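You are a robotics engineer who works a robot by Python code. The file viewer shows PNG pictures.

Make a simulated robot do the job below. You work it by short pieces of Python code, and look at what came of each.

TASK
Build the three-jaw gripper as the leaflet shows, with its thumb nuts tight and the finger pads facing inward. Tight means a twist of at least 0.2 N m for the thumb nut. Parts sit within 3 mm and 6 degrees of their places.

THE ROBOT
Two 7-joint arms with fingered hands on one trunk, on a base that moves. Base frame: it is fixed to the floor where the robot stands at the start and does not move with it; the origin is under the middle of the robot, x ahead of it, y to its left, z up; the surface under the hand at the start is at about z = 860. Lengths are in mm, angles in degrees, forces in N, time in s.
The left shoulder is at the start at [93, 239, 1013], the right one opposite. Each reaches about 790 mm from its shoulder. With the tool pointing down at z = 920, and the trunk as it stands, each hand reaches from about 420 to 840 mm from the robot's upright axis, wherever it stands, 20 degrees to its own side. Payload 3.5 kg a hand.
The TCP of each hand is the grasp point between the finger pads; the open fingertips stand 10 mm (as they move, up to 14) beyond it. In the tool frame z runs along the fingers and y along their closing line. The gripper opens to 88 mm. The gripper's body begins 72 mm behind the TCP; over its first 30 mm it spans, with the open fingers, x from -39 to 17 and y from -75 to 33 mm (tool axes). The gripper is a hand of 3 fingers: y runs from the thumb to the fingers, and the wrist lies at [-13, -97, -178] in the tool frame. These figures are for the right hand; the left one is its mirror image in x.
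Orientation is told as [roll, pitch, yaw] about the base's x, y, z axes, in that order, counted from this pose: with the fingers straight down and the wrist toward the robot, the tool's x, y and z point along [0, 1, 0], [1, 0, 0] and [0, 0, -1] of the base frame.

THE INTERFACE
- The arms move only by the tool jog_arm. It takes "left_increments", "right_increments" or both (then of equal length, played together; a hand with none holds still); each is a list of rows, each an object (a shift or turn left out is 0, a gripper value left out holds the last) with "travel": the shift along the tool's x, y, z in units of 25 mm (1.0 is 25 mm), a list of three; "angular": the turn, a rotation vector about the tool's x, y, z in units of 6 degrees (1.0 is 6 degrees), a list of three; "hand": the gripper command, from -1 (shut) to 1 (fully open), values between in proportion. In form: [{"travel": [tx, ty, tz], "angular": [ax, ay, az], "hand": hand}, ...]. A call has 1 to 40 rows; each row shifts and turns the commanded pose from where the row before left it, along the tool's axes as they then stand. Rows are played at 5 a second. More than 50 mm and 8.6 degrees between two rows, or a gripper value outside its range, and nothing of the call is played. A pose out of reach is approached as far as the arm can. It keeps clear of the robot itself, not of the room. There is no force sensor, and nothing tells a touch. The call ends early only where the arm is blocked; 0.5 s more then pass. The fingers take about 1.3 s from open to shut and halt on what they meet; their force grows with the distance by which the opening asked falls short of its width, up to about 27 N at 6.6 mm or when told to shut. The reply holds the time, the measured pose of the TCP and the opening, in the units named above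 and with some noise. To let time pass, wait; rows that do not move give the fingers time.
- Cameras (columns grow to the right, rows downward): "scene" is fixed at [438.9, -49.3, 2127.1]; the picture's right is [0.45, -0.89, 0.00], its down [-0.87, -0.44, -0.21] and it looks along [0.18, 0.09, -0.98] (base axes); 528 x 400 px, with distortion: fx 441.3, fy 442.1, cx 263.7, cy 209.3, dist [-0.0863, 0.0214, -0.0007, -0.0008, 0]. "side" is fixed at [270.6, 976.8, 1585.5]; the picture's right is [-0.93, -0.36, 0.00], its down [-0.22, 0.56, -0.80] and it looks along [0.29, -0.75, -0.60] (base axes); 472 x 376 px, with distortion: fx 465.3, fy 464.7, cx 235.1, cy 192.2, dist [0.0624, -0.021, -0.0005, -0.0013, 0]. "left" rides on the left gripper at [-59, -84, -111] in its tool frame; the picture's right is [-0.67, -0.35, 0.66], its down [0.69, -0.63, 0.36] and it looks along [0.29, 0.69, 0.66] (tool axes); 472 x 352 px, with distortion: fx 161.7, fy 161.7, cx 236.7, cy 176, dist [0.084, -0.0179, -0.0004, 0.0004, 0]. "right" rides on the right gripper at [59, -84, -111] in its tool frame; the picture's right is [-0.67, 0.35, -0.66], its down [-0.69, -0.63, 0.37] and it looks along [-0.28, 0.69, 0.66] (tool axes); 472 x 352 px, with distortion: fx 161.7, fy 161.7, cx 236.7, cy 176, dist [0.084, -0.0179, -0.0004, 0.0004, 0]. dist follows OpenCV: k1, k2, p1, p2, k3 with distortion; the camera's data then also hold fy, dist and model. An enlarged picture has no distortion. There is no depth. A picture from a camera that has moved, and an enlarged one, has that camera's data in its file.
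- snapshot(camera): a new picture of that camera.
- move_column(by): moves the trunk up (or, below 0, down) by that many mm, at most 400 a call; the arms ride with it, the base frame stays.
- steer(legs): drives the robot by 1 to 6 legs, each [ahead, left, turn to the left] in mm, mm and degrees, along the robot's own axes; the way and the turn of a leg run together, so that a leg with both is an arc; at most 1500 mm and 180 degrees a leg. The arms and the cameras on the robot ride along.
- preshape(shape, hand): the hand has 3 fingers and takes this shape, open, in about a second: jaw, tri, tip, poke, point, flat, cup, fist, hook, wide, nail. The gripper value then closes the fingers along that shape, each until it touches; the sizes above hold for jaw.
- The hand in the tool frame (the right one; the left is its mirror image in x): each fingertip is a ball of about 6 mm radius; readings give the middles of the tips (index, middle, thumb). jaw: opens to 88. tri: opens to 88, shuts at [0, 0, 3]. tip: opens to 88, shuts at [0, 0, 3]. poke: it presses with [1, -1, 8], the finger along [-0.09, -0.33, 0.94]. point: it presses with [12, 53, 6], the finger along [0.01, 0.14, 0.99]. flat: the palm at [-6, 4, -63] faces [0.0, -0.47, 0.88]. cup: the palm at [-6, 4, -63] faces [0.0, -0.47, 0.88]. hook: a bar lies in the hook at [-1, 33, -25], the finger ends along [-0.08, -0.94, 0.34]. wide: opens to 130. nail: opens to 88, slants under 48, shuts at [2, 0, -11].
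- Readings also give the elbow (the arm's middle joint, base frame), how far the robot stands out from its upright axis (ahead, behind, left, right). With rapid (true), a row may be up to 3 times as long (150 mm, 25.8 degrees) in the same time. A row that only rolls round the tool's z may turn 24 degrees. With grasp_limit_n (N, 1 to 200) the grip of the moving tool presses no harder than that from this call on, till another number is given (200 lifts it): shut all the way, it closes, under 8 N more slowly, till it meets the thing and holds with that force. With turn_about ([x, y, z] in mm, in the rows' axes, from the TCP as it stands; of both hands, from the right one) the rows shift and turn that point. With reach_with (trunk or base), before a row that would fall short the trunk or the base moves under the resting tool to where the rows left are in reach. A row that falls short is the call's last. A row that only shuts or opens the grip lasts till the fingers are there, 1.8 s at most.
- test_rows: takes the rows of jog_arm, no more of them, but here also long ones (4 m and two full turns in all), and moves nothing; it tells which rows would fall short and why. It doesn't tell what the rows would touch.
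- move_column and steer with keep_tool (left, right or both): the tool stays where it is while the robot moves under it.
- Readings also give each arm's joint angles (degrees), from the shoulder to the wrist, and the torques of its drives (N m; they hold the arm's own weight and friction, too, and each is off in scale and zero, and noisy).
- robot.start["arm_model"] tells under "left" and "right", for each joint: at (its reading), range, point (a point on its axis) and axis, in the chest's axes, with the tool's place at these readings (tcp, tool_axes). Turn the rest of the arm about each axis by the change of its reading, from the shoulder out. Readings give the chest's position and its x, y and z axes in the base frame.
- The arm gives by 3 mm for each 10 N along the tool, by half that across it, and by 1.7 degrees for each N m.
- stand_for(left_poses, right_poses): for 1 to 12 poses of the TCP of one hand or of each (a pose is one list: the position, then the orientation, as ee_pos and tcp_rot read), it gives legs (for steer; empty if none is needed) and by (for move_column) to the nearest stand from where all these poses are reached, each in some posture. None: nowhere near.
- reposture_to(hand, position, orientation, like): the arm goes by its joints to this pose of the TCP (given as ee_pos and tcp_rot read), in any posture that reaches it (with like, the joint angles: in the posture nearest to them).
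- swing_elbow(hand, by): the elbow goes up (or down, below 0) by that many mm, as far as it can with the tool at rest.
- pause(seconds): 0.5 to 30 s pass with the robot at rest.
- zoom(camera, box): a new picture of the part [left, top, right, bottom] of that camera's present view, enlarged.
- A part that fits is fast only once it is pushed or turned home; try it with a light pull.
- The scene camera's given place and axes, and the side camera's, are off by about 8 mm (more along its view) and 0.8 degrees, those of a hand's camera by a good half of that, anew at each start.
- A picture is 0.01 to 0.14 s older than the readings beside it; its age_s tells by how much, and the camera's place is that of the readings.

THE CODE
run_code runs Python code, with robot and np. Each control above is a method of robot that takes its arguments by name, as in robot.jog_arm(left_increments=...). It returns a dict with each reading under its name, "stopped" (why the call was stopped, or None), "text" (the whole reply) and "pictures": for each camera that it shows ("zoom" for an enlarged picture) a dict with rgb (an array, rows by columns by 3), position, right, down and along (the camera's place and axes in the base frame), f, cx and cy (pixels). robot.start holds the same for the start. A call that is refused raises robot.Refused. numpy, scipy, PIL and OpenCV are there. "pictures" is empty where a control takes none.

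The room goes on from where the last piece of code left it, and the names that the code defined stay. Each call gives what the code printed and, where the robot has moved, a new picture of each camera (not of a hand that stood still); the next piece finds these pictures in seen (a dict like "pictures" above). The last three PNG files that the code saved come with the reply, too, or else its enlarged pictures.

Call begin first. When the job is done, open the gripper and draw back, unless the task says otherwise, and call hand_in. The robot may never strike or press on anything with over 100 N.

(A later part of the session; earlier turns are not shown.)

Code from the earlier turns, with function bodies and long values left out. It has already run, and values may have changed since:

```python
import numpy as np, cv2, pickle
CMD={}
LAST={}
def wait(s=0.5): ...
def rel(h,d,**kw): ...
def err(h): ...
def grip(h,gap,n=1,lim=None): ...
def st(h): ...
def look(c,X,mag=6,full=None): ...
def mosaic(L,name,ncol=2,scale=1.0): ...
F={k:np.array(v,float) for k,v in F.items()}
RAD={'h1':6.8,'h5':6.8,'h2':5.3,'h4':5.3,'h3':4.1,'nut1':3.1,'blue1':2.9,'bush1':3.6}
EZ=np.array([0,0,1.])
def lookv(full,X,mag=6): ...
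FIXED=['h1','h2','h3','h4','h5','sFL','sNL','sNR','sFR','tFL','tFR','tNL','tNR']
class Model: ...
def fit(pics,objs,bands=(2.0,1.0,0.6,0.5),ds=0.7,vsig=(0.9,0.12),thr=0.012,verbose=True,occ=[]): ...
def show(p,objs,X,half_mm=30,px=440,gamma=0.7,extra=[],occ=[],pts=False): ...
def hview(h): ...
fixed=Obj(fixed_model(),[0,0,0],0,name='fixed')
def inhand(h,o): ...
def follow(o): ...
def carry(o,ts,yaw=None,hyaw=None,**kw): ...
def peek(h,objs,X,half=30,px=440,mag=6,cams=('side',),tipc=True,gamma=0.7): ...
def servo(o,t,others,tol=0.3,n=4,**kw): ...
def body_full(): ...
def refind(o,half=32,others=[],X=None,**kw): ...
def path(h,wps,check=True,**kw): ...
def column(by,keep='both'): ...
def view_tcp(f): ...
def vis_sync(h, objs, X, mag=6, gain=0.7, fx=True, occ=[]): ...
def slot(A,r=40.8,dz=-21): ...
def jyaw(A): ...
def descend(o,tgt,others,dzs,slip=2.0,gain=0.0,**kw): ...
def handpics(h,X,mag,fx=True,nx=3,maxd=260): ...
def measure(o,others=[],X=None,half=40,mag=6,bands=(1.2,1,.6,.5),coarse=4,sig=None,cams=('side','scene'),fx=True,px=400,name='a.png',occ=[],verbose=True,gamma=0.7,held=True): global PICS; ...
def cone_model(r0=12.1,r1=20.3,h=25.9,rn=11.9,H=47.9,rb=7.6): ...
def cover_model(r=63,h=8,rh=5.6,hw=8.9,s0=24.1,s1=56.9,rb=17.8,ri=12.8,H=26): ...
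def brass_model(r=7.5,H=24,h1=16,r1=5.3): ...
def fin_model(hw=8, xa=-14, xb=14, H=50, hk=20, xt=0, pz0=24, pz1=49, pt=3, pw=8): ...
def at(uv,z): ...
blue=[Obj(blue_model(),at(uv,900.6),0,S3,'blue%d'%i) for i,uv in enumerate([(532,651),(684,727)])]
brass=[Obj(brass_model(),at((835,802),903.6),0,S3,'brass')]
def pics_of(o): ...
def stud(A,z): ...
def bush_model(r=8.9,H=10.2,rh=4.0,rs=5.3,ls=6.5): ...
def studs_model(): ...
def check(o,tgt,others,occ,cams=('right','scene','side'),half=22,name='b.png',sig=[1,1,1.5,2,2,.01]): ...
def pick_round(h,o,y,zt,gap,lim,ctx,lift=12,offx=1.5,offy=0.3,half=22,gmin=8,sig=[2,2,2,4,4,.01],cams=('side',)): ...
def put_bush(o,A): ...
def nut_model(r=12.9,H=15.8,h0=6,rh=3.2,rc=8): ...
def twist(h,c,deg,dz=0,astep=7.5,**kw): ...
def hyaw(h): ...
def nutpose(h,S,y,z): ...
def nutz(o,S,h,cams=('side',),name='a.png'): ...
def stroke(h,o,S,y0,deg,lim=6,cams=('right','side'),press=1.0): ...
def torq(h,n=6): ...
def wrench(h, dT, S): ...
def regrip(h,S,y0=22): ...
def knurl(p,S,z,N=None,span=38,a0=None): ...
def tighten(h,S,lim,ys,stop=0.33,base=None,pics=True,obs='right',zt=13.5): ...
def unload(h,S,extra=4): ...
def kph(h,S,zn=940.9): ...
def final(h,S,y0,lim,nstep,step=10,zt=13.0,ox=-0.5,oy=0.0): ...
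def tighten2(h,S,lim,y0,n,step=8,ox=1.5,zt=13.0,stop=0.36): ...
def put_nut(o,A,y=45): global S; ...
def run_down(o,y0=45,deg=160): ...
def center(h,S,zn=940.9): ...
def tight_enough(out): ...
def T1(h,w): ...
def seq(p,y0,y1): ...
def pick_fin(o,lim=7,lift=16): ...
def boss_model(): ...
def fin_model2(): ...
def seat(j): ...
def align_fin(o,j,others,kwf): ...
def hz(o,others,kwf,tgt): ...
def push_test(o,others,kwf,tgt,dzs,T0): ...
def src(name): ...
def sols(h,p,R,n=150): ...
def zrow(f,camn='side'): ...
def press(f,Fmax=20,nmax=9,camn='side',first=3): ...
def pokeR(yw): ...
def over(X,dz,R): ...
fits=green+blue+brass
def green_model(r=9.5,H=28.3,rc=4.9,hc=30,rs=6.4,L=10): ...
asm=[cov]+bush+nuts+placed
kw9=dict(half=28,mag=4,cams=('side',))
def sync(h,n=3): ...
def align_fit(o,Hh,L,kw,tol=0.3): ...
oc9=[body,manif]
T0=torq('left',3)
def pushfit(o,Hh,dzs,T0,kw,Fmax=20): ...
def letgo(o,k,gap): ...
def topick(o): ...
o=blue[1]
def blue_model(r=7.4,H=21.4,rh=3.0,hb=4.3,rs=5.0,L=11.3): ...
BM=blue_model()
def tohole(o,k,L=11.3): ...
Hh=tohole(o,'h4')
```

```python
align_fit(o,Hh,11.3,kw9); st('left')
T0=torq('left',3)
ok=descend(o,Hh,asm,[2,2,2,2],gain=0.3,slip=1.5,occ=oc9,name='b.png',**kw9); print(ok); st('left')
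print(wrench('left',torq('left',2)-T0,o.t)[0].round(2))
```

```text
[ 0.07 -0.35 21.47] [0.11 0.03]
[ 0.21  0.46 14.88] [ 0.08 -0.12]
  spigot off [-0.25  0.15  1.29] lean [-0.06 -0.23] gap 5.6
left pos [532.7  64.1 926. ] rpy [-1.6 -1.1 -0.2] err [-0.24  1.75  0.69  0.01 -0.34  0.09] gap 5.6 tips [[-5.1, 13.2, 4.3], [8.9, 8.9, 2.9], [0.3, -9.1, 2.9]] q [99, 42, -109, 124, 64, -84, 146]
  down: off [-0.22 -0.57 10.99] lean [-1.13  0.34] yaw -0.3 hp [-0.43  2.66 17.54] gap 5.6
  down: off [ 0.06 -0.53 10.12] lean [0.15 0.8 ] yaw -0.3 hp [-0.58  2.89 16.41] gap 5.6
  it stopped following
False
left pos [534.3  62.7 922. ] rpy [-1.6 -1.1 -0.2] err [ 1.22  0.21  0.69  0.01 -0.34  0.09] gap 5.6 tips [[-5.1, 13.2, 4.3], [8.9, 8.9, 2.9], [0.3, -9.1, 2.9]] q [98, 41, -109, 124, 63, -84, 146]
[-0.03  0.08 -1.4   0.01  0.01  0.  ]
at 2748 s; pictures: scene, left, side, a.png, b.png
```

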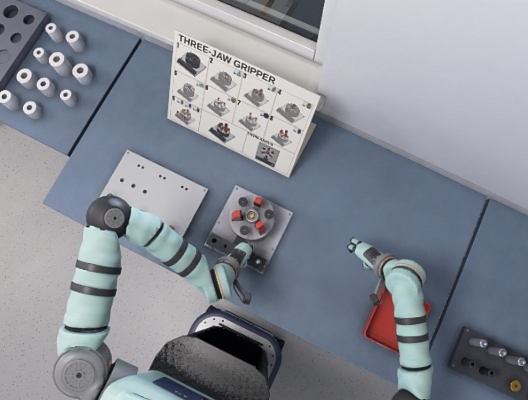

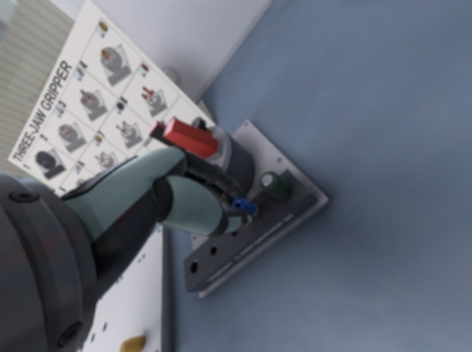

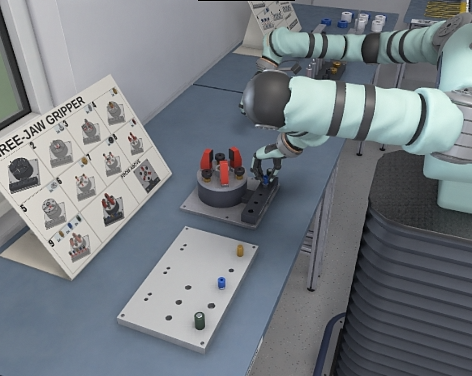

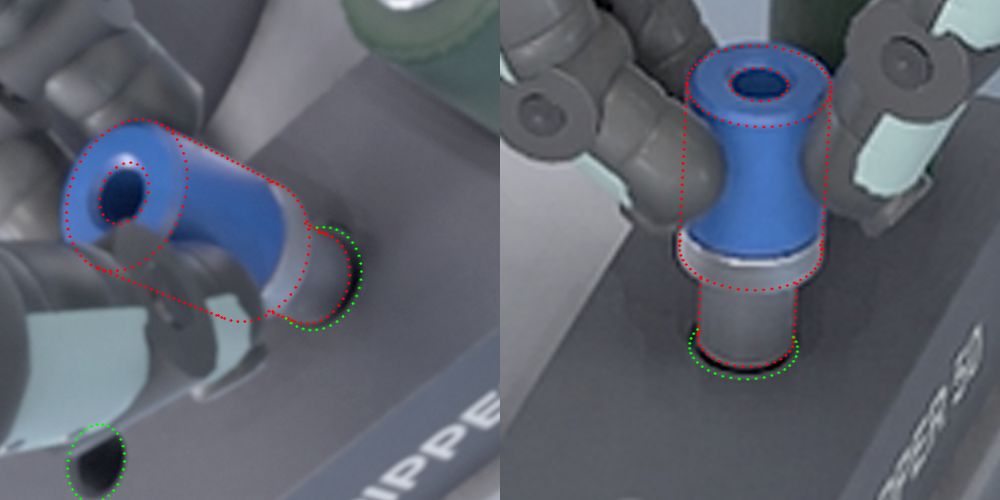

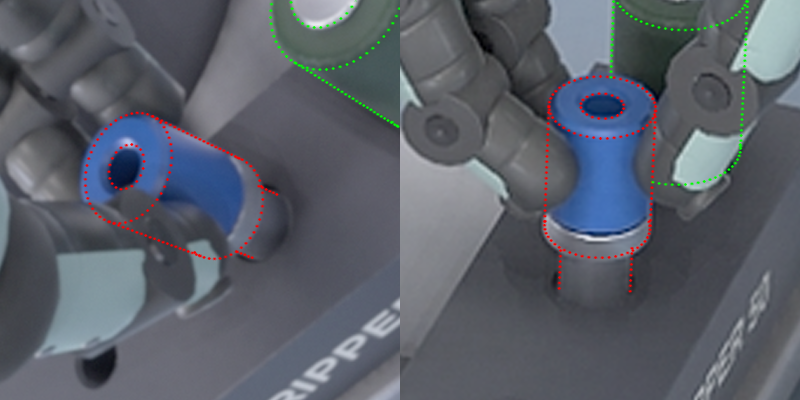

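```python
pushfit(o,Hh,[-1.5,-1.5,-1.5,-1.5],T0,kw9,Fmax=5.5); st('left')
```

```text
dz -1.5 F [-0.2  0.  -3. ] off [ 0.14 -0.78  9.09] lean [ 1.32 -0.1 ] hp [-0.84  2.99 15.96] gap 6.2
  dz -1.5 F [-0.   0.  -3.9] off [ 0.43 -0.8   8.49] lean [2.39 0.17] hp [-0.88  3.3  15.06] gap 6.5
  dz -1.5 F [-0.2 -0.  -3.1] off [ 0.31 -1.03  7.17] lean [ 2.25 -0.94] hp [-1.13  3.19 14.89] gap 6.5
  dz -1.5 F [-0.   0.  -4.5] off [ 0.26 -1.34  6.78] lean [ 1.59 -1.55] hp [-1.47  3.17 13.79] gap 6.5
left pos [533.7  61.5 917.6] rpy [-1.6 -1.2 -0.2] err [ 0.62 -0.99  2.29  0.01 -0.44  0.09] gap 6.5 tips [[-5.5, 14.4, 3.7], [8.9, 8.9, 2.9], [-1.3, -7.4, 2.7]] q [98, 41, -109, 123, 62, -84, 146]
at 2756 s; pictures: scene, left, side, a.png
```

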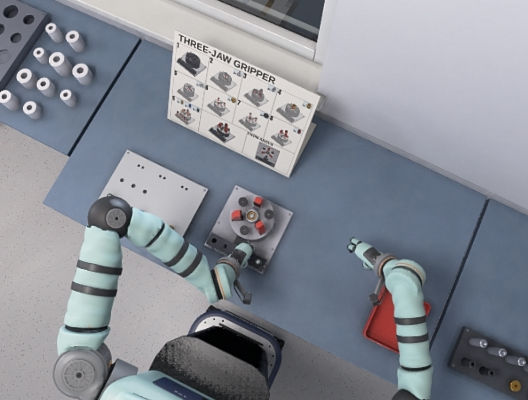

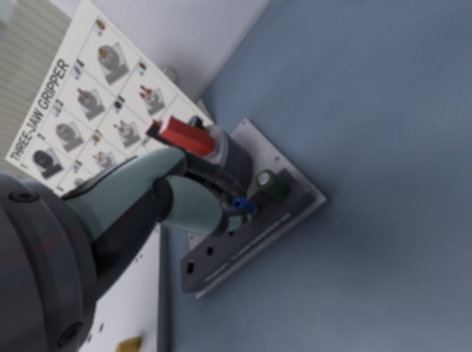

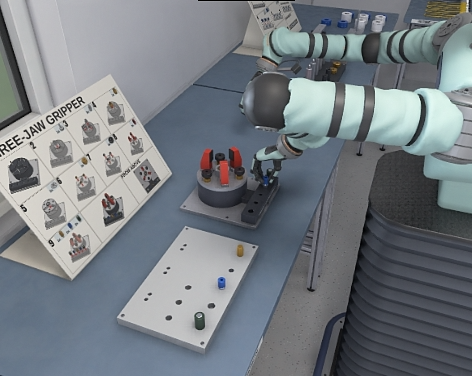

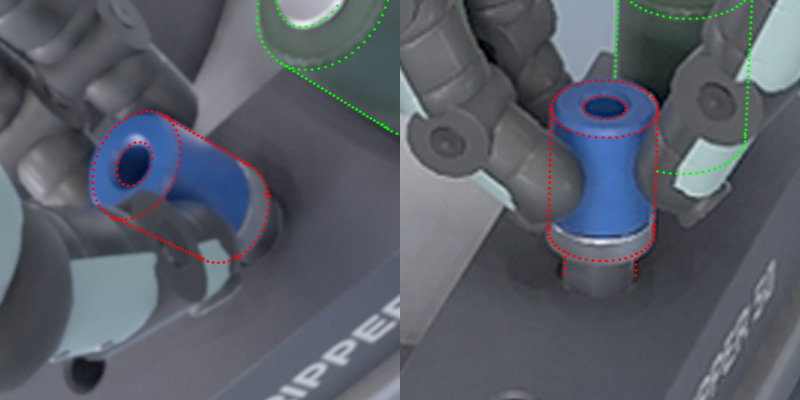

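```python
def pushfit(o,Hh,dzs,T0,kw,Fmax=20,g=0.0,hmin=7):
    for dz in dzs:
        d=o.w([0,0,12])-Hh-np.array([0,-0.4,0])
        rel(o.h,[-g*d[0],-g*d[1],dz],step=1.5); w,_=wrench(o.h,torq(o.h,2)-T0,o.t)
        o.t=o.t+np.array([0,0,0.5*dz if o.t[2]-Hh[2]>1.2 and dz<0 else 0]); measure(o,asm,occ=oc9,verbose=False,**kw)
        print('  dz %.1f F %s off %s lean %s hp %s h %.1f gap %s'%(dz,w[:3].round(1),o.t-Hh,o.tilt(),o.hp,LAST[o.h+'_ee_pos'][2]-o.t[2] if o.h+'_ee_pos' in LAST else 0,LAST[o.h+'_finger_gap']))
        if abs(w[2])>Fmax or o.hp[2]<hmin: break
    return w
pushfit(o,Hh,[0],T0,kw9,g=0.7)
grip('left',0,lim=12,n=2)
pushfit(o,Hh,[-1.5]*6,T0,kw9,Fmax=15,g=0.4); st('left')
```

```text
dz 0.0 F [-0.5  0.4 -4. ] off [ 0.57 -0.6   6.31] lean [3.11 0.44] hp [-1.59  3.89 14.28] h 18.6 gap 5.2
  dz -1.5 F [-0.9  0.6 -5.6] off [-0.19 -0.28  5.99] lean [1.02 2.9 ] hp [-1.35  3.63 13.08] h 16.5 gap 4.7
  dz -1.5 F [-0.8  0.1 -8. ] off [ 0.   -0.47  5.42] lean [1.46 2.58] hp [-1.27  3.84 12.15] h 15.7 gap 4.6
  dz -1.5 F [-0.7 -0.3 -9.5] off [-0.15 -0.72  4.95] lean [1.54 0.82] hp [-1.36  3.83 11.12] h 15.6 gap 5.0
  dz -1.5 F [ -0.6  -0.2 -11.1] off [-0.19 -0.68  4.5 ] lean [1.38 1.59] hp [-1.42  3.88 10.07] h 14.5 gap 5.4
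  dz -1.5 F [-0.2  0.6 -8.5] off [-0.12 -0.7   2.26] lean [1.8  2.07] hp [-1.39  3.98 10.82] h 15.8 gap 5.4
  dz -1.5 F [-1.   0.8 -8.5] off [-0.08 -0.62  1.29] lean [0.7  2.07] hp [-1.27  4.12 10.28] h 15.5 gap 5.4
left pos [532.7  62.4 911.6] rpy [-1.7 -1.4 -0.3] err [ 0.86 -0.53  5.29 -0.1  -0.64 -0.01] gap 5.4 tips [[-5.5, 13.1, 2.7], [10.0, 8.8, 3.3], [-0.1, -7.1, 3.2]] q [96, 41, -109, 123, 61, -84, 146]
at 2773 s; pictures: scene, left, side, a.png
```

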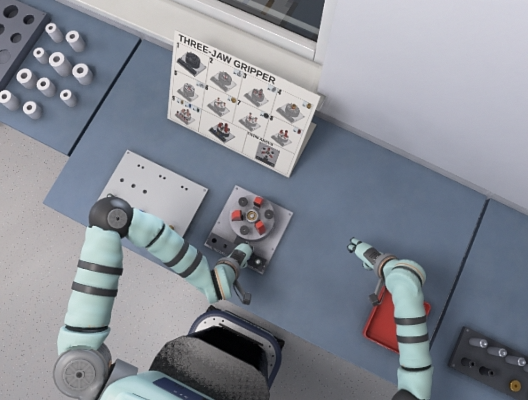

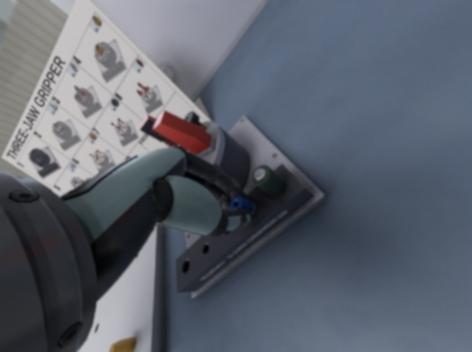

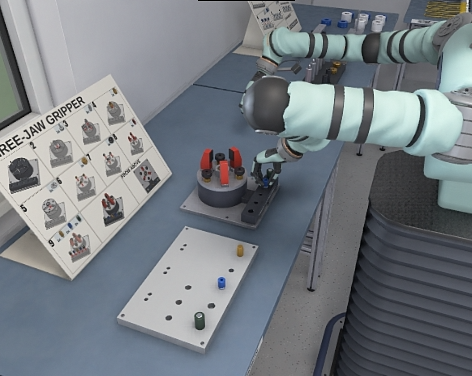

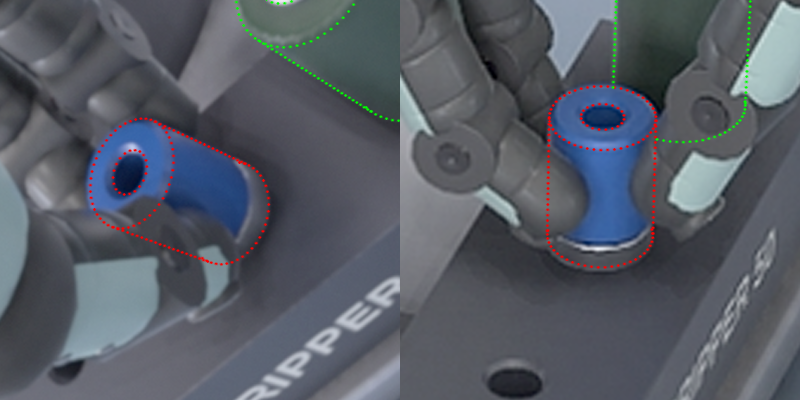

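```python
def finish(o,Hh,T0,Fp=14):
    w=pushfit(o,Hh,[-1.5]*4,T0,kw9,Fmax=Fp,g=0.2,hmin=4); zs=o.t[2]; print('seated at',o.t-Hh)
    rel('left',[0,0,max(0,-w[2]*0.42-1)],step=2); tot=0
    for i in range(5):
        w=pushfit(o,Hh,[1.5],T0,kw9,hmin=0)
        if w[2]>3.2 or o.t[2]-zs>1.0: break
    assert o.t[2]-zs<1.0
    rel('left',[0,0,-2.5],step=2)
finish(o,Hh,T0)
letgo(o,'h4',24)
o=brass[0]; o.zc=6; topick(o)
pick_round('left',o,0,15.5,29,6,fits,lift=20,half=24,gmin=4,cams=('side',))
mosaic([show(p,[],o.w([0,0,0]),20,600) for p in PICS],'b.png',2)
```

```text
dz -1.5 F [ -0.2   1.3 -10.3] off [-0.04 -0.7   0.76] lean [0.8  1.52] hp [-1.33  4.19  9.32] h 14.9 gap 5.4
  dz -1.5 F [  0.    1.  -12.9] off [ 0.02 -0.82  0.66] lean [0.56 0.69] hp [-1.49  4.31  7.92] h 15.6 gap 5.5
  dz -1.5 F [  0.5   0.4 -14.8] off [ 0.12 -0.83  0.67] lean [0.42 0.37] hp [-1.6   4.47  6.42] h 14.0 gap 5.6
seated at [ 0.12 -0.83  0.67]
  dz 1.5 F [-0.5  2.7 -1.7] off [ 0.04 -0.76  0.66] lean [0.47 0.37] hp [-1.32  4.27 13.14] h 15.3 gap 5.4
  dz 1.5 F [-1.8  2.4  0.4] off [-0.06 -0.68  0.58] lean [0.8  0.54] hp [-1.21  4.13 14.72] h 16.0 gap 5.6
  dz 1.5 F [0.9 1.2 3.5] off [-0.06 -0.77  0.76] lean [1.85 0.82] hp [-1.25  4.12 16.03] h 15.5 gap 4.9
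resync left [-3.91 -1.41  1.6  -0.2  -0.2   0.2 ] 3
   green0 []
   blue0 []
   brass [('left', '152/152')]
   fixed [('left', '26/32'), ('left', '58/144'), ('left', '41/106')]
   view d [ 1.11 -1.32  0.5   0.07  0.07  0.09]
   true-cmd [-1.18 -1.73 -0.31] reading-cmd [-1.77  0.18  0.09  0.   -0.   -0.2 ]
left pos [515.9 297.5 896. ] rpy [-0.  -0.1 -0.2] err [ 0.33  2.18  1.29 -0.   -0.1  -0.2 ] gap 5.6 tips [[-6.0, 9.6, 4.2], [8.7, 7.1, 3.4], [-0.1, -11.7, 3.0]] q [82, 84, -115, 130, 33, -55, 116]
   brass [('left', '113/151'), ('side', '117/153')]
   brass t=[514.34 298.24 899.7 ] yaw=-0.05 lean=[-2.51 -2.28] sd [0.22 0.58 0.57 0.34 0.29 0.01]
   view d [ 1.18 -0.64  0.47 -0.03  0.01 -0.  ]
hp [ 2.93 -1.36 15.  ] lifted 20.485810061506186
at 2808 s; pictures: scene, left, side, a.png, c.png, b.png
```

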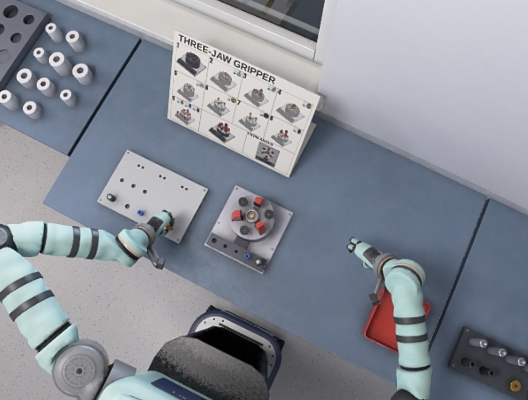

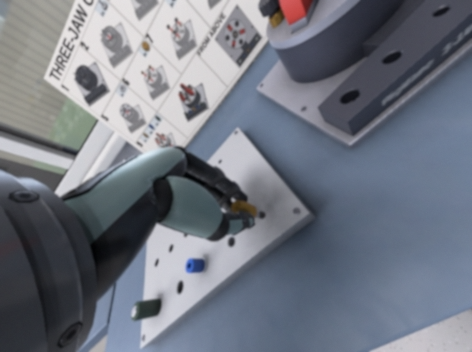

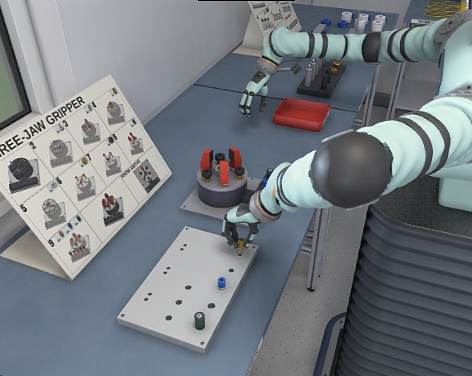

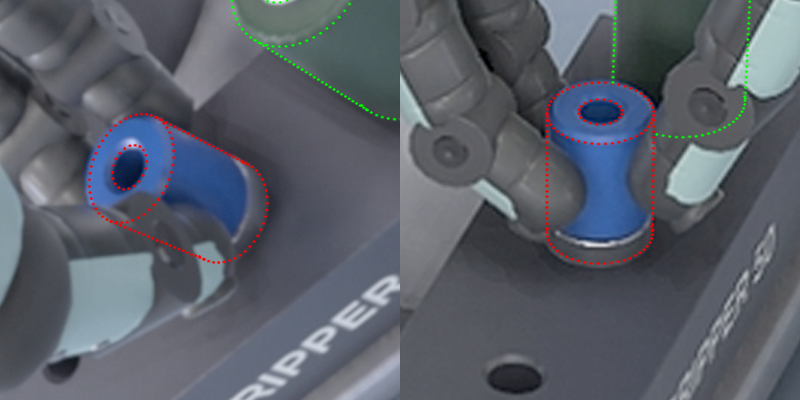

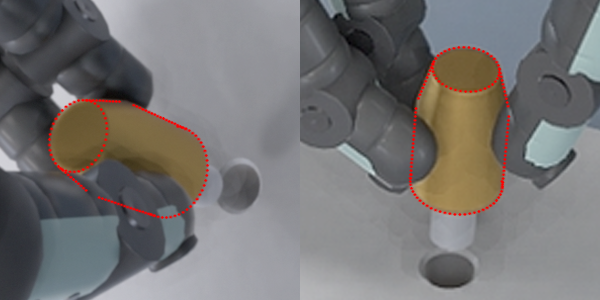

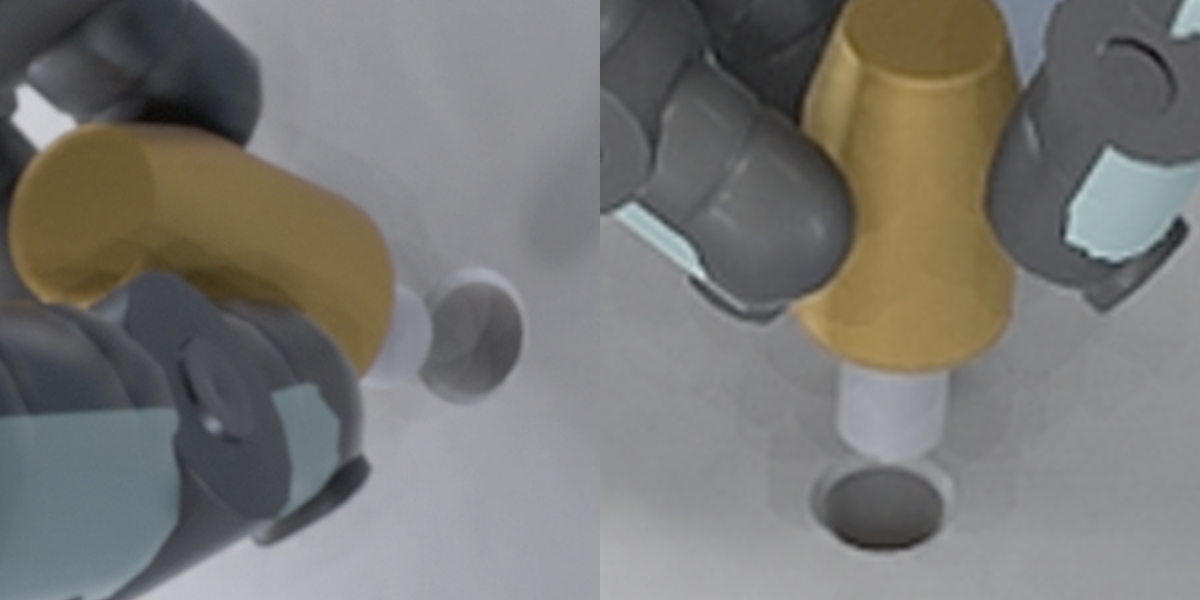

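```python
def brass_model(r=7.4,H=24.3,h1=15.7,r1=5.3,rs=3.7,L=11.3):
    m=Model(); m.cyl(r,0,h1).cyl(r,h1,H,r1).ring(r,0.2).ring(r1,H).cyl(rs,-L,0).ring(rs,-L); return m
o.m=brass_model(); o.sig=[1,1,1,3,3,.01]
measure(o,fx=False,half=20,cams=('side',),name='c.png',px=500); print(o.hp)
Hh=tohole(o,'h3')
X=np.array([570,96,950.]); mosaic([show(look('side',X),[],X,60,600),show(look('scene',X),[],X,60,600)],'b.png',2)
```

```text
brass [('left', '136/178'), ('side', '140/188')]
   brass t=[514.38 298.22 899.92] yaw=-0.01 lean=[-3.55 -1.43] sd [0.17 0.46 0.46 0.26 0.2  0.01]
   view d [ 1.13 -0.65  0.63 -0.05  0.01 -0.  ]
[ 2.91 -1.32 14.78]
resync left [ 4.21  2.36  1.44  0.13  0.04 -0.16] 3
left pos [539.4  96.1 949.3] rpy [-1.6  3.5 -0.2] err [ 0.62  1.77 -2.31 -0.17 -0.05  0.02] gap 6.9 tips [[-6.1, 9.3, 4.8], [9.6, 6.7, 3.0], [-0.3, -10.9, 2.0]] q [101, 50, -108, 125, 68, -76, 134]
[ 1.18 -2.01 39.74] [3.53 0.59] [ 1.    0.04 17.02]
at 2818 s; pictures: scene, left, side, c.png, a.png, b.png
```

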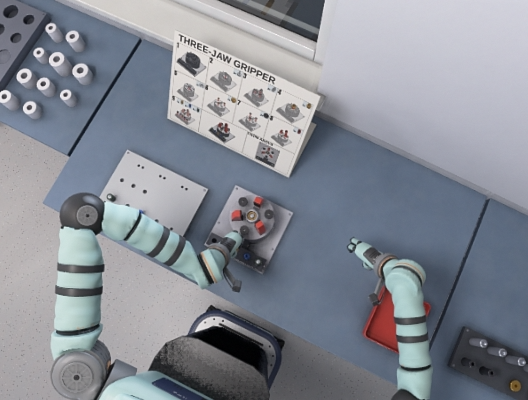

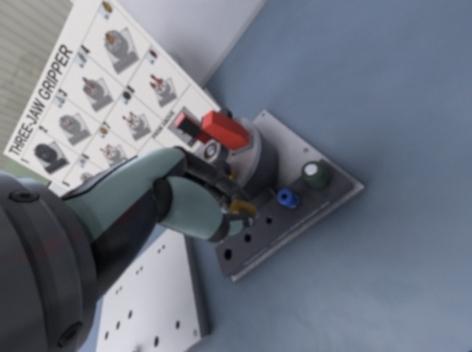

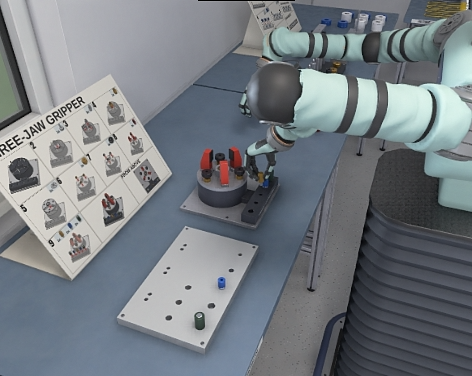

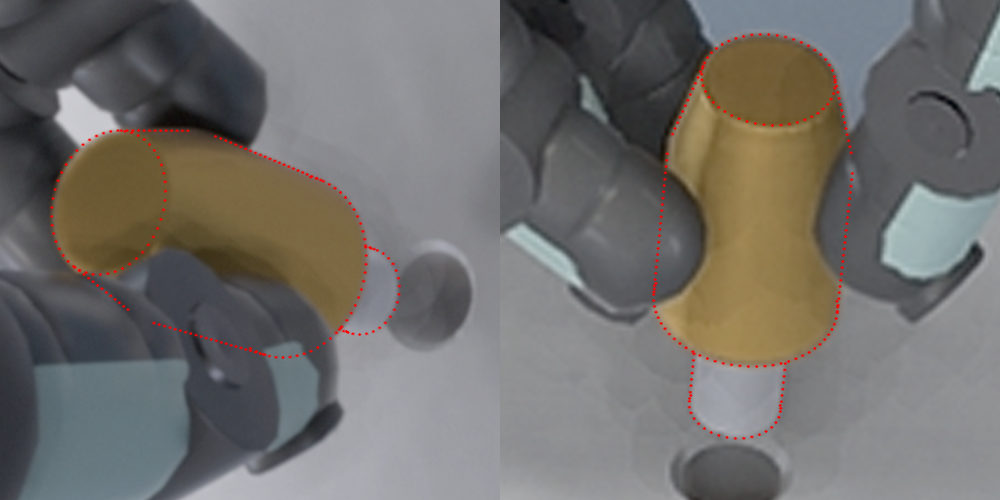

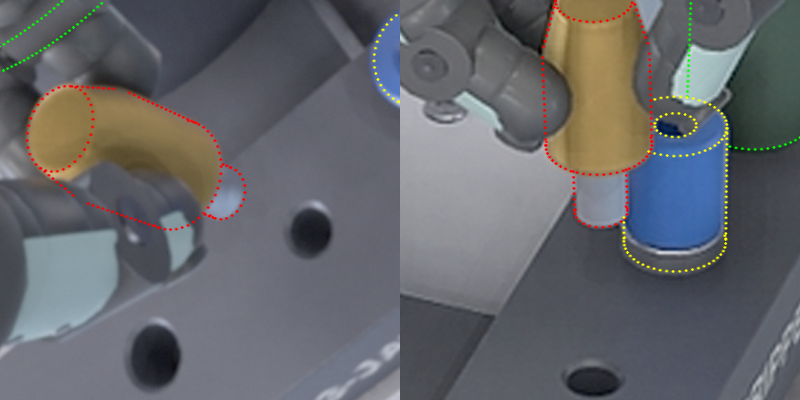

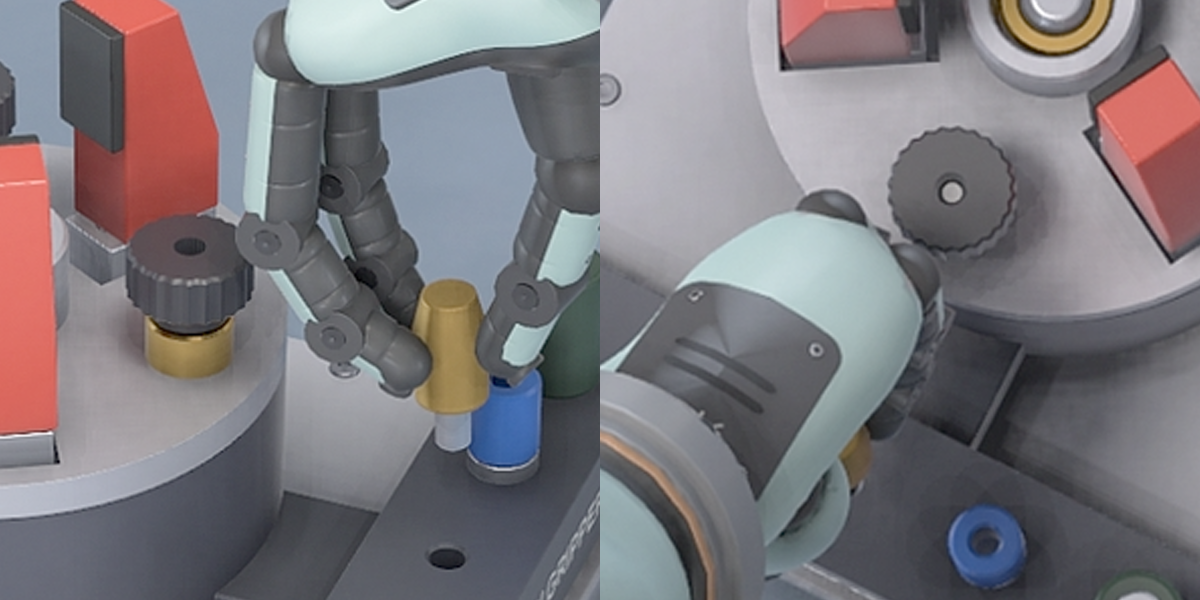

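```python
carry(o,[Hh+30*EZ],step=6); measure(o,asm,occ=oc9,verbose=False,X=o.w([0,0,-5]),**kw9); print(o.t-Hh,o.tilt())
align_fit(o,Hh,11.3,kw9,tol=0.25); st('left')
T0=torq('left',3)
X=np.array([570,96,940.]); mosaic([show(look('side',X),[],X,60,600)],'b.png',1)
```

```text
[-0.02  0.2  30.55] [ 0.37 -0.34]
[-0.32 -0.27 20.2 ] [-0.17 -0.25]
[-0.21  1.09 14.57] [-1.34 -1.26]
  spigot off [ 0.44 -0.18  1.44] lean [-1.32 -1.  ] gap 4.9
  spigot off [-0.54  0.53  1.63] lean [-1.39 -1.23] gap 4.9
  spigot off [-0.34 -0.79  2.2 ] lean [-0.86 -0.92] gap 5.2
  spigot off [ 0.34 -0.41  0.75] lean [-1.1  -1.03] gap 5.2
left pos [537.2  95.5 922.1] rpy [-1.4 -0.3 -0.2] err [-0.02 -0.01 -2.09  0.02 -0.12 -0.01] gap 5.2 tips [[-6.6, 9.7, 4.0], [9.6, 6.7, 3.0], [-0.8, -11.9, 2.8]] q [97, 47, -111, 125, 60, -80, 142]
at 2828 s; pictures: scene, left, side, a.png, b.png
```

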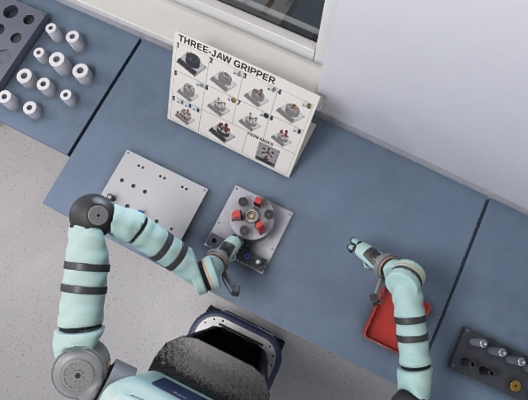

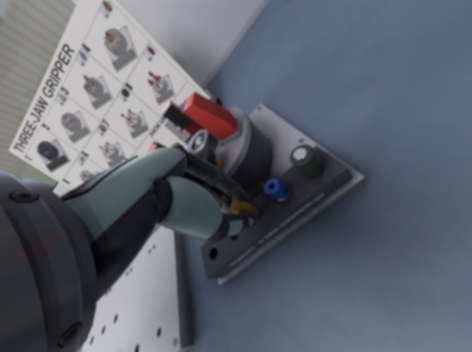

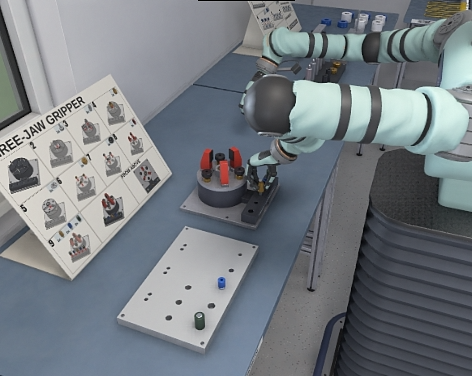

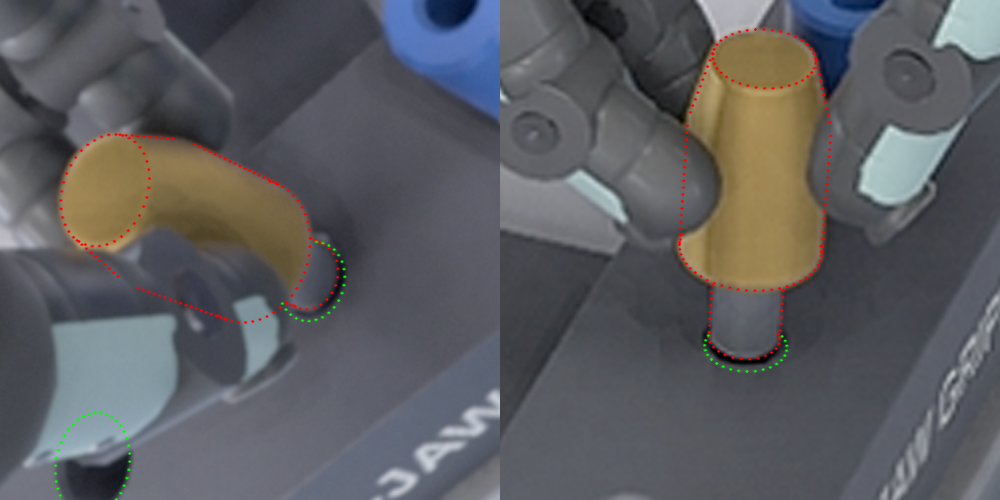

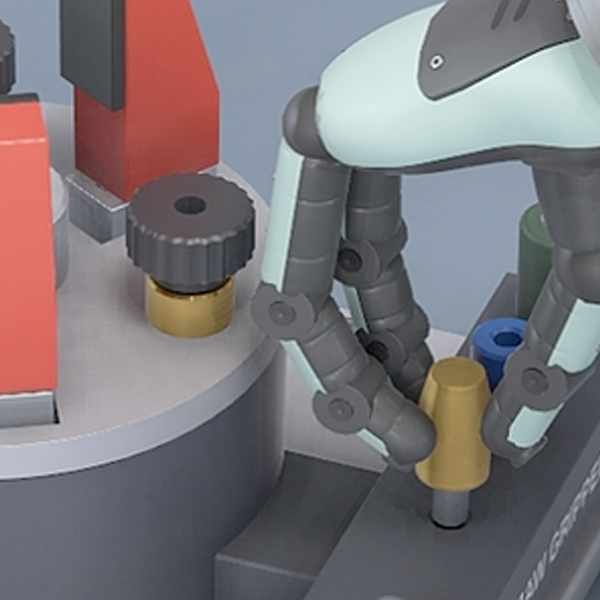

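```python
rel('left',[-0.25,0.2,0]); follow(o)
pushfit(o,Hh,[-1.5,-1.5,-1.5,-1.5,-1.5,-1.5],T0,kw9,Fmax=4.5,g=0.25); st('left')
```

```text
dz -1.5 F [ 0.1  0.  -0. ] off [ 0.45 -0.1  11.31] lean [-0.52 -0.97] hp [ 1.45 -0.08 16.5 ] h 15.9 gap 6.0
  dz -1.5 F [-0.2  0.3  0.3] off [-0.01 -0.81  8.91] lean [-0.3   0.12] hp [ 0.78 -0.45 17.42] h 15.7 gap 6.0
  dz -1.5 F [-0.5  0.2 -0. ] off [-0.09 -0.88  8.19] lean [-0.8  -0.21] hp [ 0.59 -0.53 16.64] h 15.5 gap 6.0
  dz -1.5 F [-1.2  0.6 -0.5] off [-0.3  -0.77  6.68] lean [-1.96  1.3 ] hp [ 0.56 -0.8  16.64] h 16.6 gap 6.0
  dz -1.5 F [-0.4  0.4 -0.4] off [ 0.   -0.83  4.04] lean [-0.45  0.88] hp [ 0.51 -0.69 17.79] h 16.2 gap 6.0
  dz -1.5 F [-0.9  0.4 -0.1] off [-0.06 -0.91  3.5 ] lean [-1.26 -0.06] hp [ 0.34 -0.76 16.83] h 16.3 gap 4.6
left pos [536.   96.2 914.7] rpy [-1.4 -0.3 -0.2] err [-1.25  0.14 -0.49  0.02 -0.12 -0.01] gap 4.6 tips [[-6.6, 9.7, 4.0], [9.6, 6.7, 3.0], [-1.7, -12.2, 2.9]] q [96, 47, -111, 125, 58, -80, 142]
at 2844 s; pictures: scene, left, side, a.png
```

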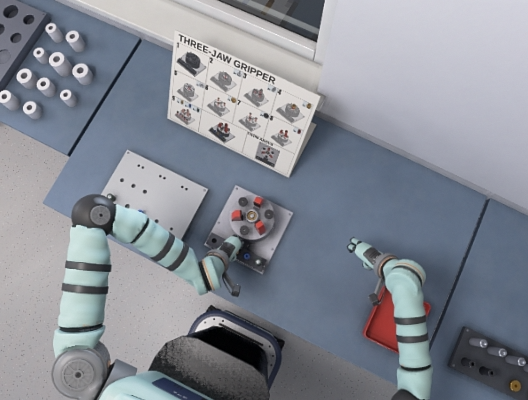

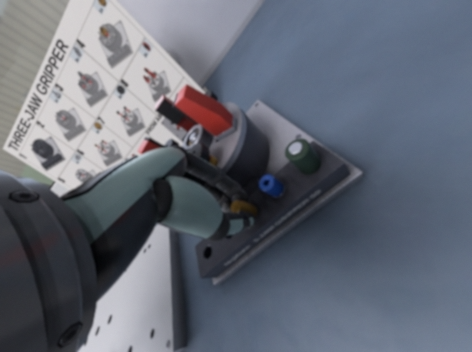

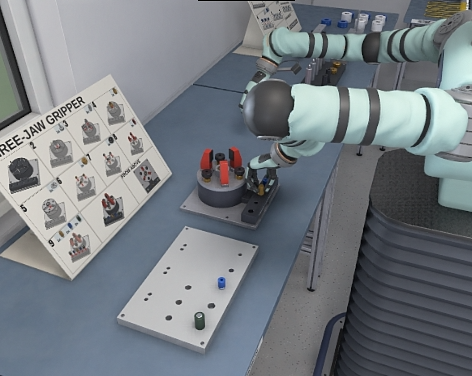

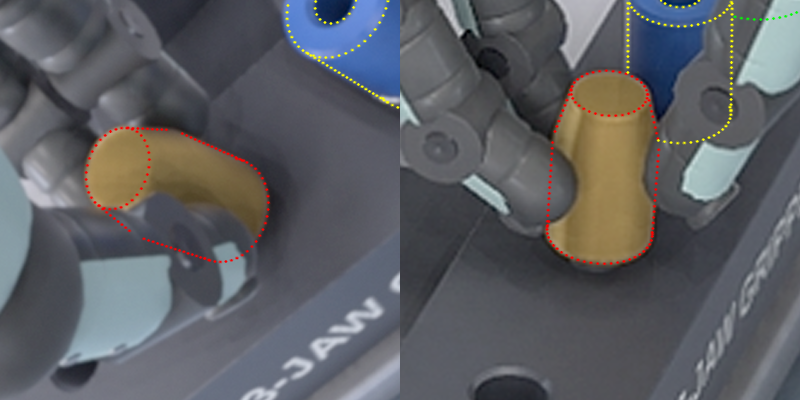

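```python
grip('left',0,lim=12,n=2)
pushfit(o,Hh,[-1.5,-1.5,-1.5],T0,kw9,Fmax=12,g=0.25)
finish(o,Hh,T0); st('left')
```

```text
dz -1.5 F [-0.5 -0.   0.2] off [-0.04 -0.99  1.92] lean [-0.05  1.28] hp [ 0.13 -0.82 16.92] h 16.2 gap 4.9
  dz -1.5 F [-0.3 -0.1 -0.1] off [-0.02 -0.83  0.82] lean [0.14 1.68] hp [ 0.2  -0.8  16.52] h 16.0 gap 4.9
  dz -1.5 F [ 0.2  0.2 -1.6] off [-0.03 -0.83  0.28] lean [0.16 1.6 ] hp [ 0.15 -0.81 15.55] h 15.1 gap 5.0
  dz -1.5 F [-0.8 -0.6 -3. ] off [ 0.3  -0.93  0.17] lean [0.06 0.19] hp [ 0.01 -0.46 14.18] h 14.8 gap 5.6
  dz -1.5 F [-1.   0.5 -6.1] off [ 0.24 -0.93  0.42] lean [-0.11  0.8 ] hp [-0.14 -0.45 12.42] h 14.9 gap 4.5
  dz -1.5 F [-1.9  0.7 -8.4] off [ 0.32 -0.92  0.28] lean [-0.01  0.86] hp [-0.23 -0.31 11.07] h 14.8 gap 4.5
  dz -1.5 F [ -1.9   0.1 -10.8] off [ 0.2  -0.94  0.43] lean [-0.03  0.77] hp [-0.37 -0.35  9.43] h 13.6 gap 4.8
seated at [ 0.2  -0.94  0.43]
  dz 1.5 F [-1.4  0.2 -1.9] off [ 0.25 -1.    0.25] lean [0.47 0.79] hp [-0.29 -0.34 14.65] h 14.2 gap 4.6
  dz 1.5 F [-0.4  3.   0.8] off [ 0.19 -0.95  0.35] lean [0.19 0.58] hp [-0.2  -0.41 16.04] h 14.5 gap 4.5
  dz 1.5 F [-0.6  3.8  3.2] off [ 0.3  -0.97  0.23] lean [0.36 0.75] hp [-0.17 -0.31 17.66] h 15.0 gap 4.5
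left pos [537.   94.6 910.4] rpy [-1.3 -0.4 -0.2] err [-0.18 -1.95  0.16  0.12 -0.22 -0.01] gap 4.5 tips [[-4.6, 9.4, 4.0], [10.0, 6.4, 2.9], [0.4, -11.3, 2.0]] q [95, 46, -110, 124, 58, -80, 142]
at 2870 s; pictures: scene, left, side, a.png
```

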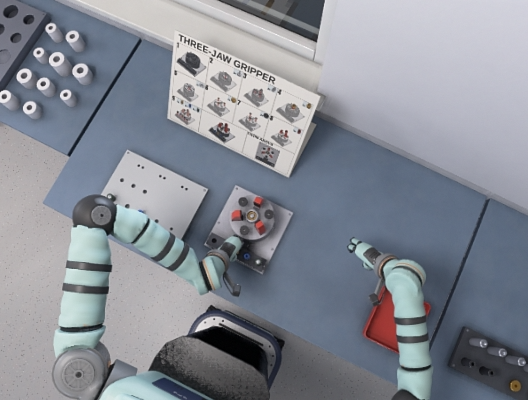

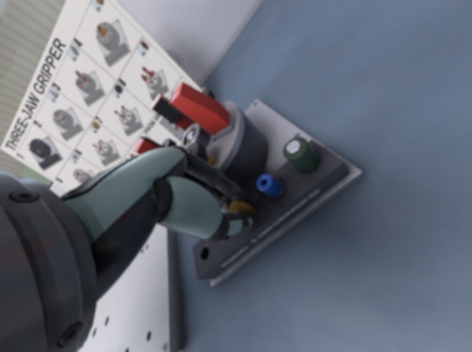

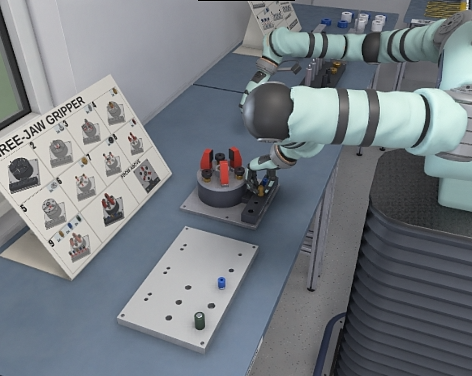

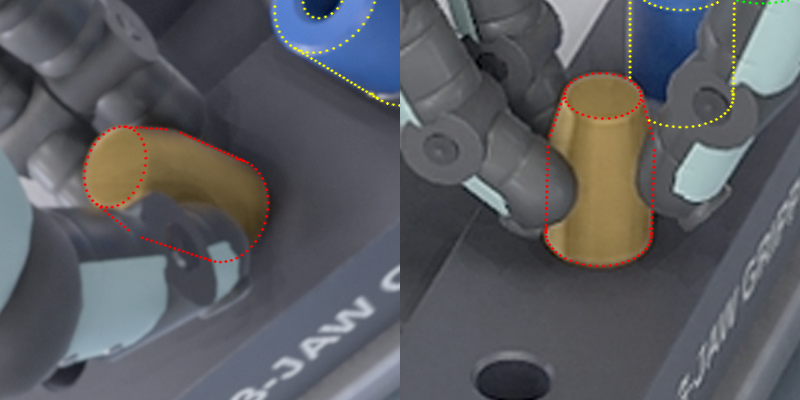

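```python
rel('left',[0,-0.6,0]); pushfit(o,Hh,[2.5,1.0,1.0],T0,kw9,Fmax=6,hmin=0); st('left')
```

```text
dz 2.5 F [-2.4  2.8  3.4] off [ 0.18 -1.    0.38] lean [0.16 0.87] hp [ 0.39 -0.45 17.5 ] h 17.5 gap 4.6
  dz 1.0 F [-2.6  3.   6. ] off [ 0.31 -0.91  0.32] lean [0.05 0.76] hp [ 0.52 -0.33 18.56] h 17.8 gap 4.2
  dz 1.0 F [-2.7  3.5  8.4] off [ 0.19 -0.85  0.45] lean [-0.1   0.53] hp [ 0.6  -0.46 19.42] h 16.8 gap 4.1
left pos [536.2  94.9 912.1] rpy [-1.4 -0.2 -0.1] err [-0.98 -1.05 -2.64  0.02 -0.02  0.09] gap 4.1 tips [[-4.1, 9.7, 4.8], [10.6, 7.0, 4.2], [1.1, -11.6, 3.3]] q [95, 47, -110, 124, 58, -80, 142]
at 2876 s; pictures: scene, side, a.png
```

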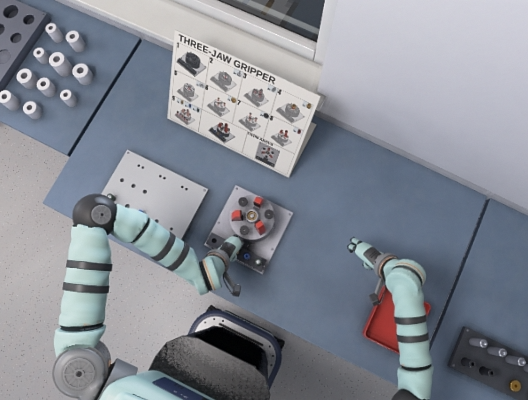

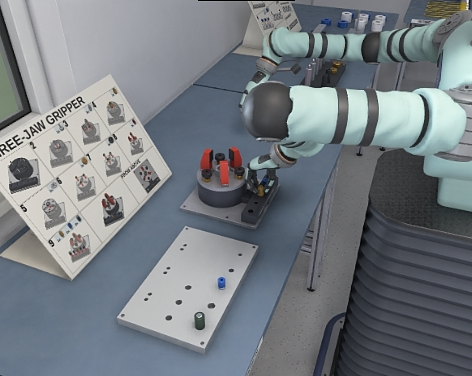

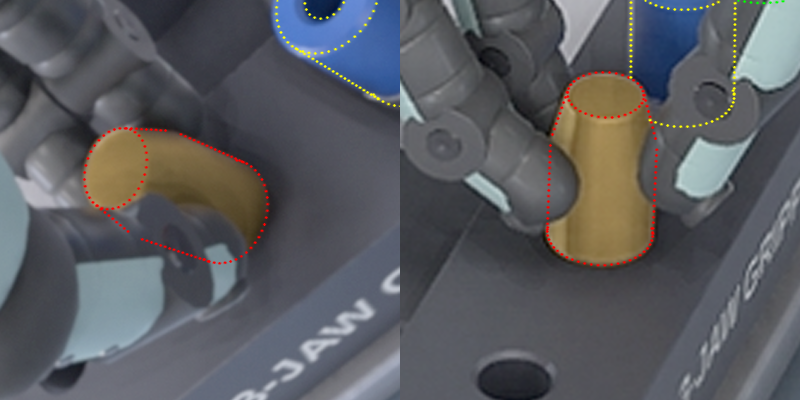

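```python
rel('left',[0,0,-4],step=2)
letgo(o,'h3',20)
o=blue[0]; o.zc=6; topick(o)
pick_round('left',o,0,18.6,29,6,fits,lift=20,half=24,gmin=4,cams=('side',))
Hh=tohole(o,'h2')
```

```text
resync left [-7.71  0.44  1.77 -0.2   0.   -0.2 ] 3
   green0 []
   blue0 [('left', '139/224')]
   fixed [('left', '32/32')]
   view d [ 0.66 -1.64 -0.61 -0.02 -0.03 -0.  ]
   true-cmd [ 1.67 -4.89 -2.41] reading-cmd [-0.57 -0.7  -2.54  0.1   0.2   0.2 ]
Traceback (most recent call last):
  File "code170", line 4, in <module>
    pick_round('left',o,0,18.6,29,6,fits,lift=20,half=24,gmin=4,cams=('side',))
    ~~~~~~~~~~^^^^^^^^^^^^^^^^^^^^^^^^^^^^^^^^^^^^^^^^^^^^^^^^^^^^^^^^^^^^^^^^^
RuntimeError: large offset
at 2892 s; pictures: scene, left, side, 7796_zoom.png, 7797_zoom.png
```

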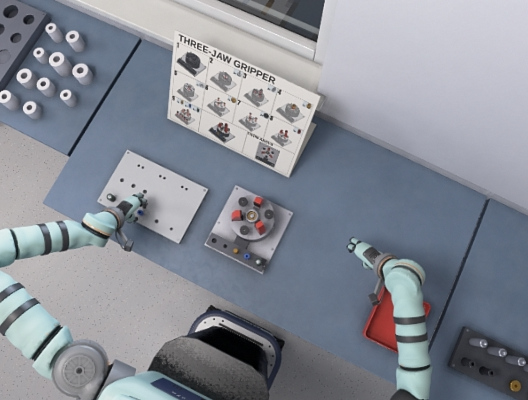

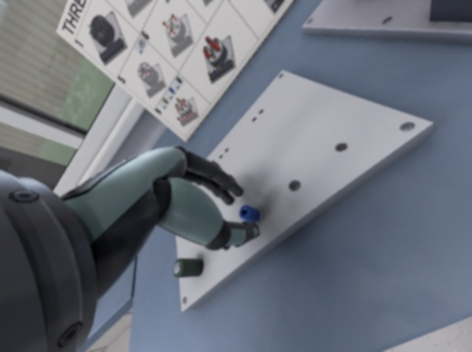

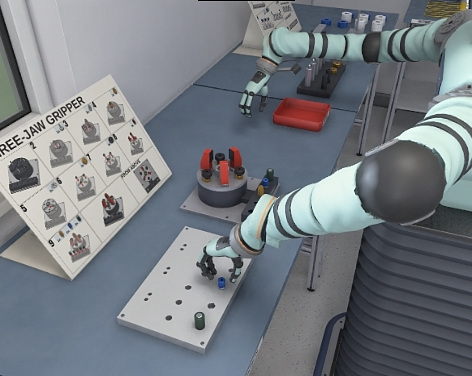

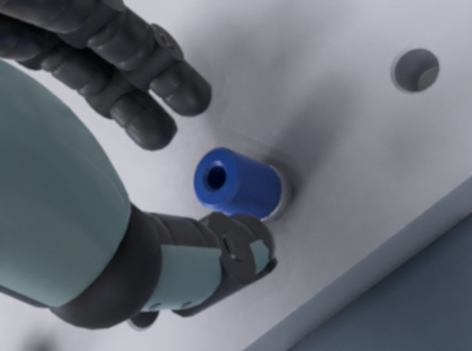

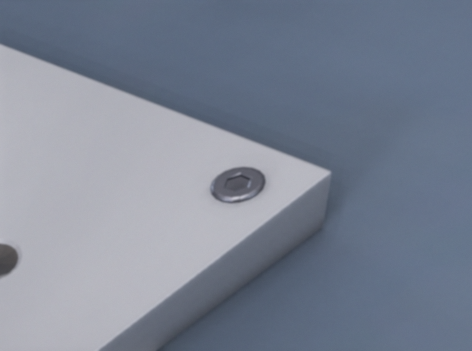

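```python
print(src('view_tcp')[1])
E=[]
for i in range(3):
    wait(0.5); f_=hview('left'); P=[lookv(f_,o.w([0,0,12]),4),lookv(f_,F['tNR'],4)]
    o.sig=None; fit(P,[o,fixed],bands=(1.2,1,.6),coarse=3,verbose=False); E.append(view_tcp(f_)-CMD['left'][0]); print(E[-1],err('left'),f_['view']['d'])
pk=peek('left',[o],o.w([0,0,22]),half=30,mag=4,cams=('side',)); mosaic(pk,'a.png',2)
```

```text
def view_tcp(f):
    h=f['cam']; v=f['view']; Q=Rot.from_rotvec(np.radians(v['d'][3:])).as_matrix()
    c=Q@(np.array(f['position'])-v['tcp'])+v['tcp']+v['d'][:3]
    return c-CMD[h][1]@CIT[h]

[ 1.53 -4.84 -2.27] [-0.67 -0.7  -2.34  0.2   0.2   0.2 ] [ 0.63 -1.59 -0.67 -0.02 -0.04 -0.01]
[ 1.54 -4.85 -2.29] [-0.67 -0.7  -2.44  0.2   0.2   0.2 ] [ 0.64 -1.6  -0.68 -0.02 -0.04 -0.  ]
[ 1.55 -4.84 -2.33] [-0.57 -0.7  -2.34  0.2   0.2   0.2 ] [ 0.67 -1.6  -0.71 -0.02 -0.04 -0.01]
at 2895 s; pictures: scene, side, a.png
```

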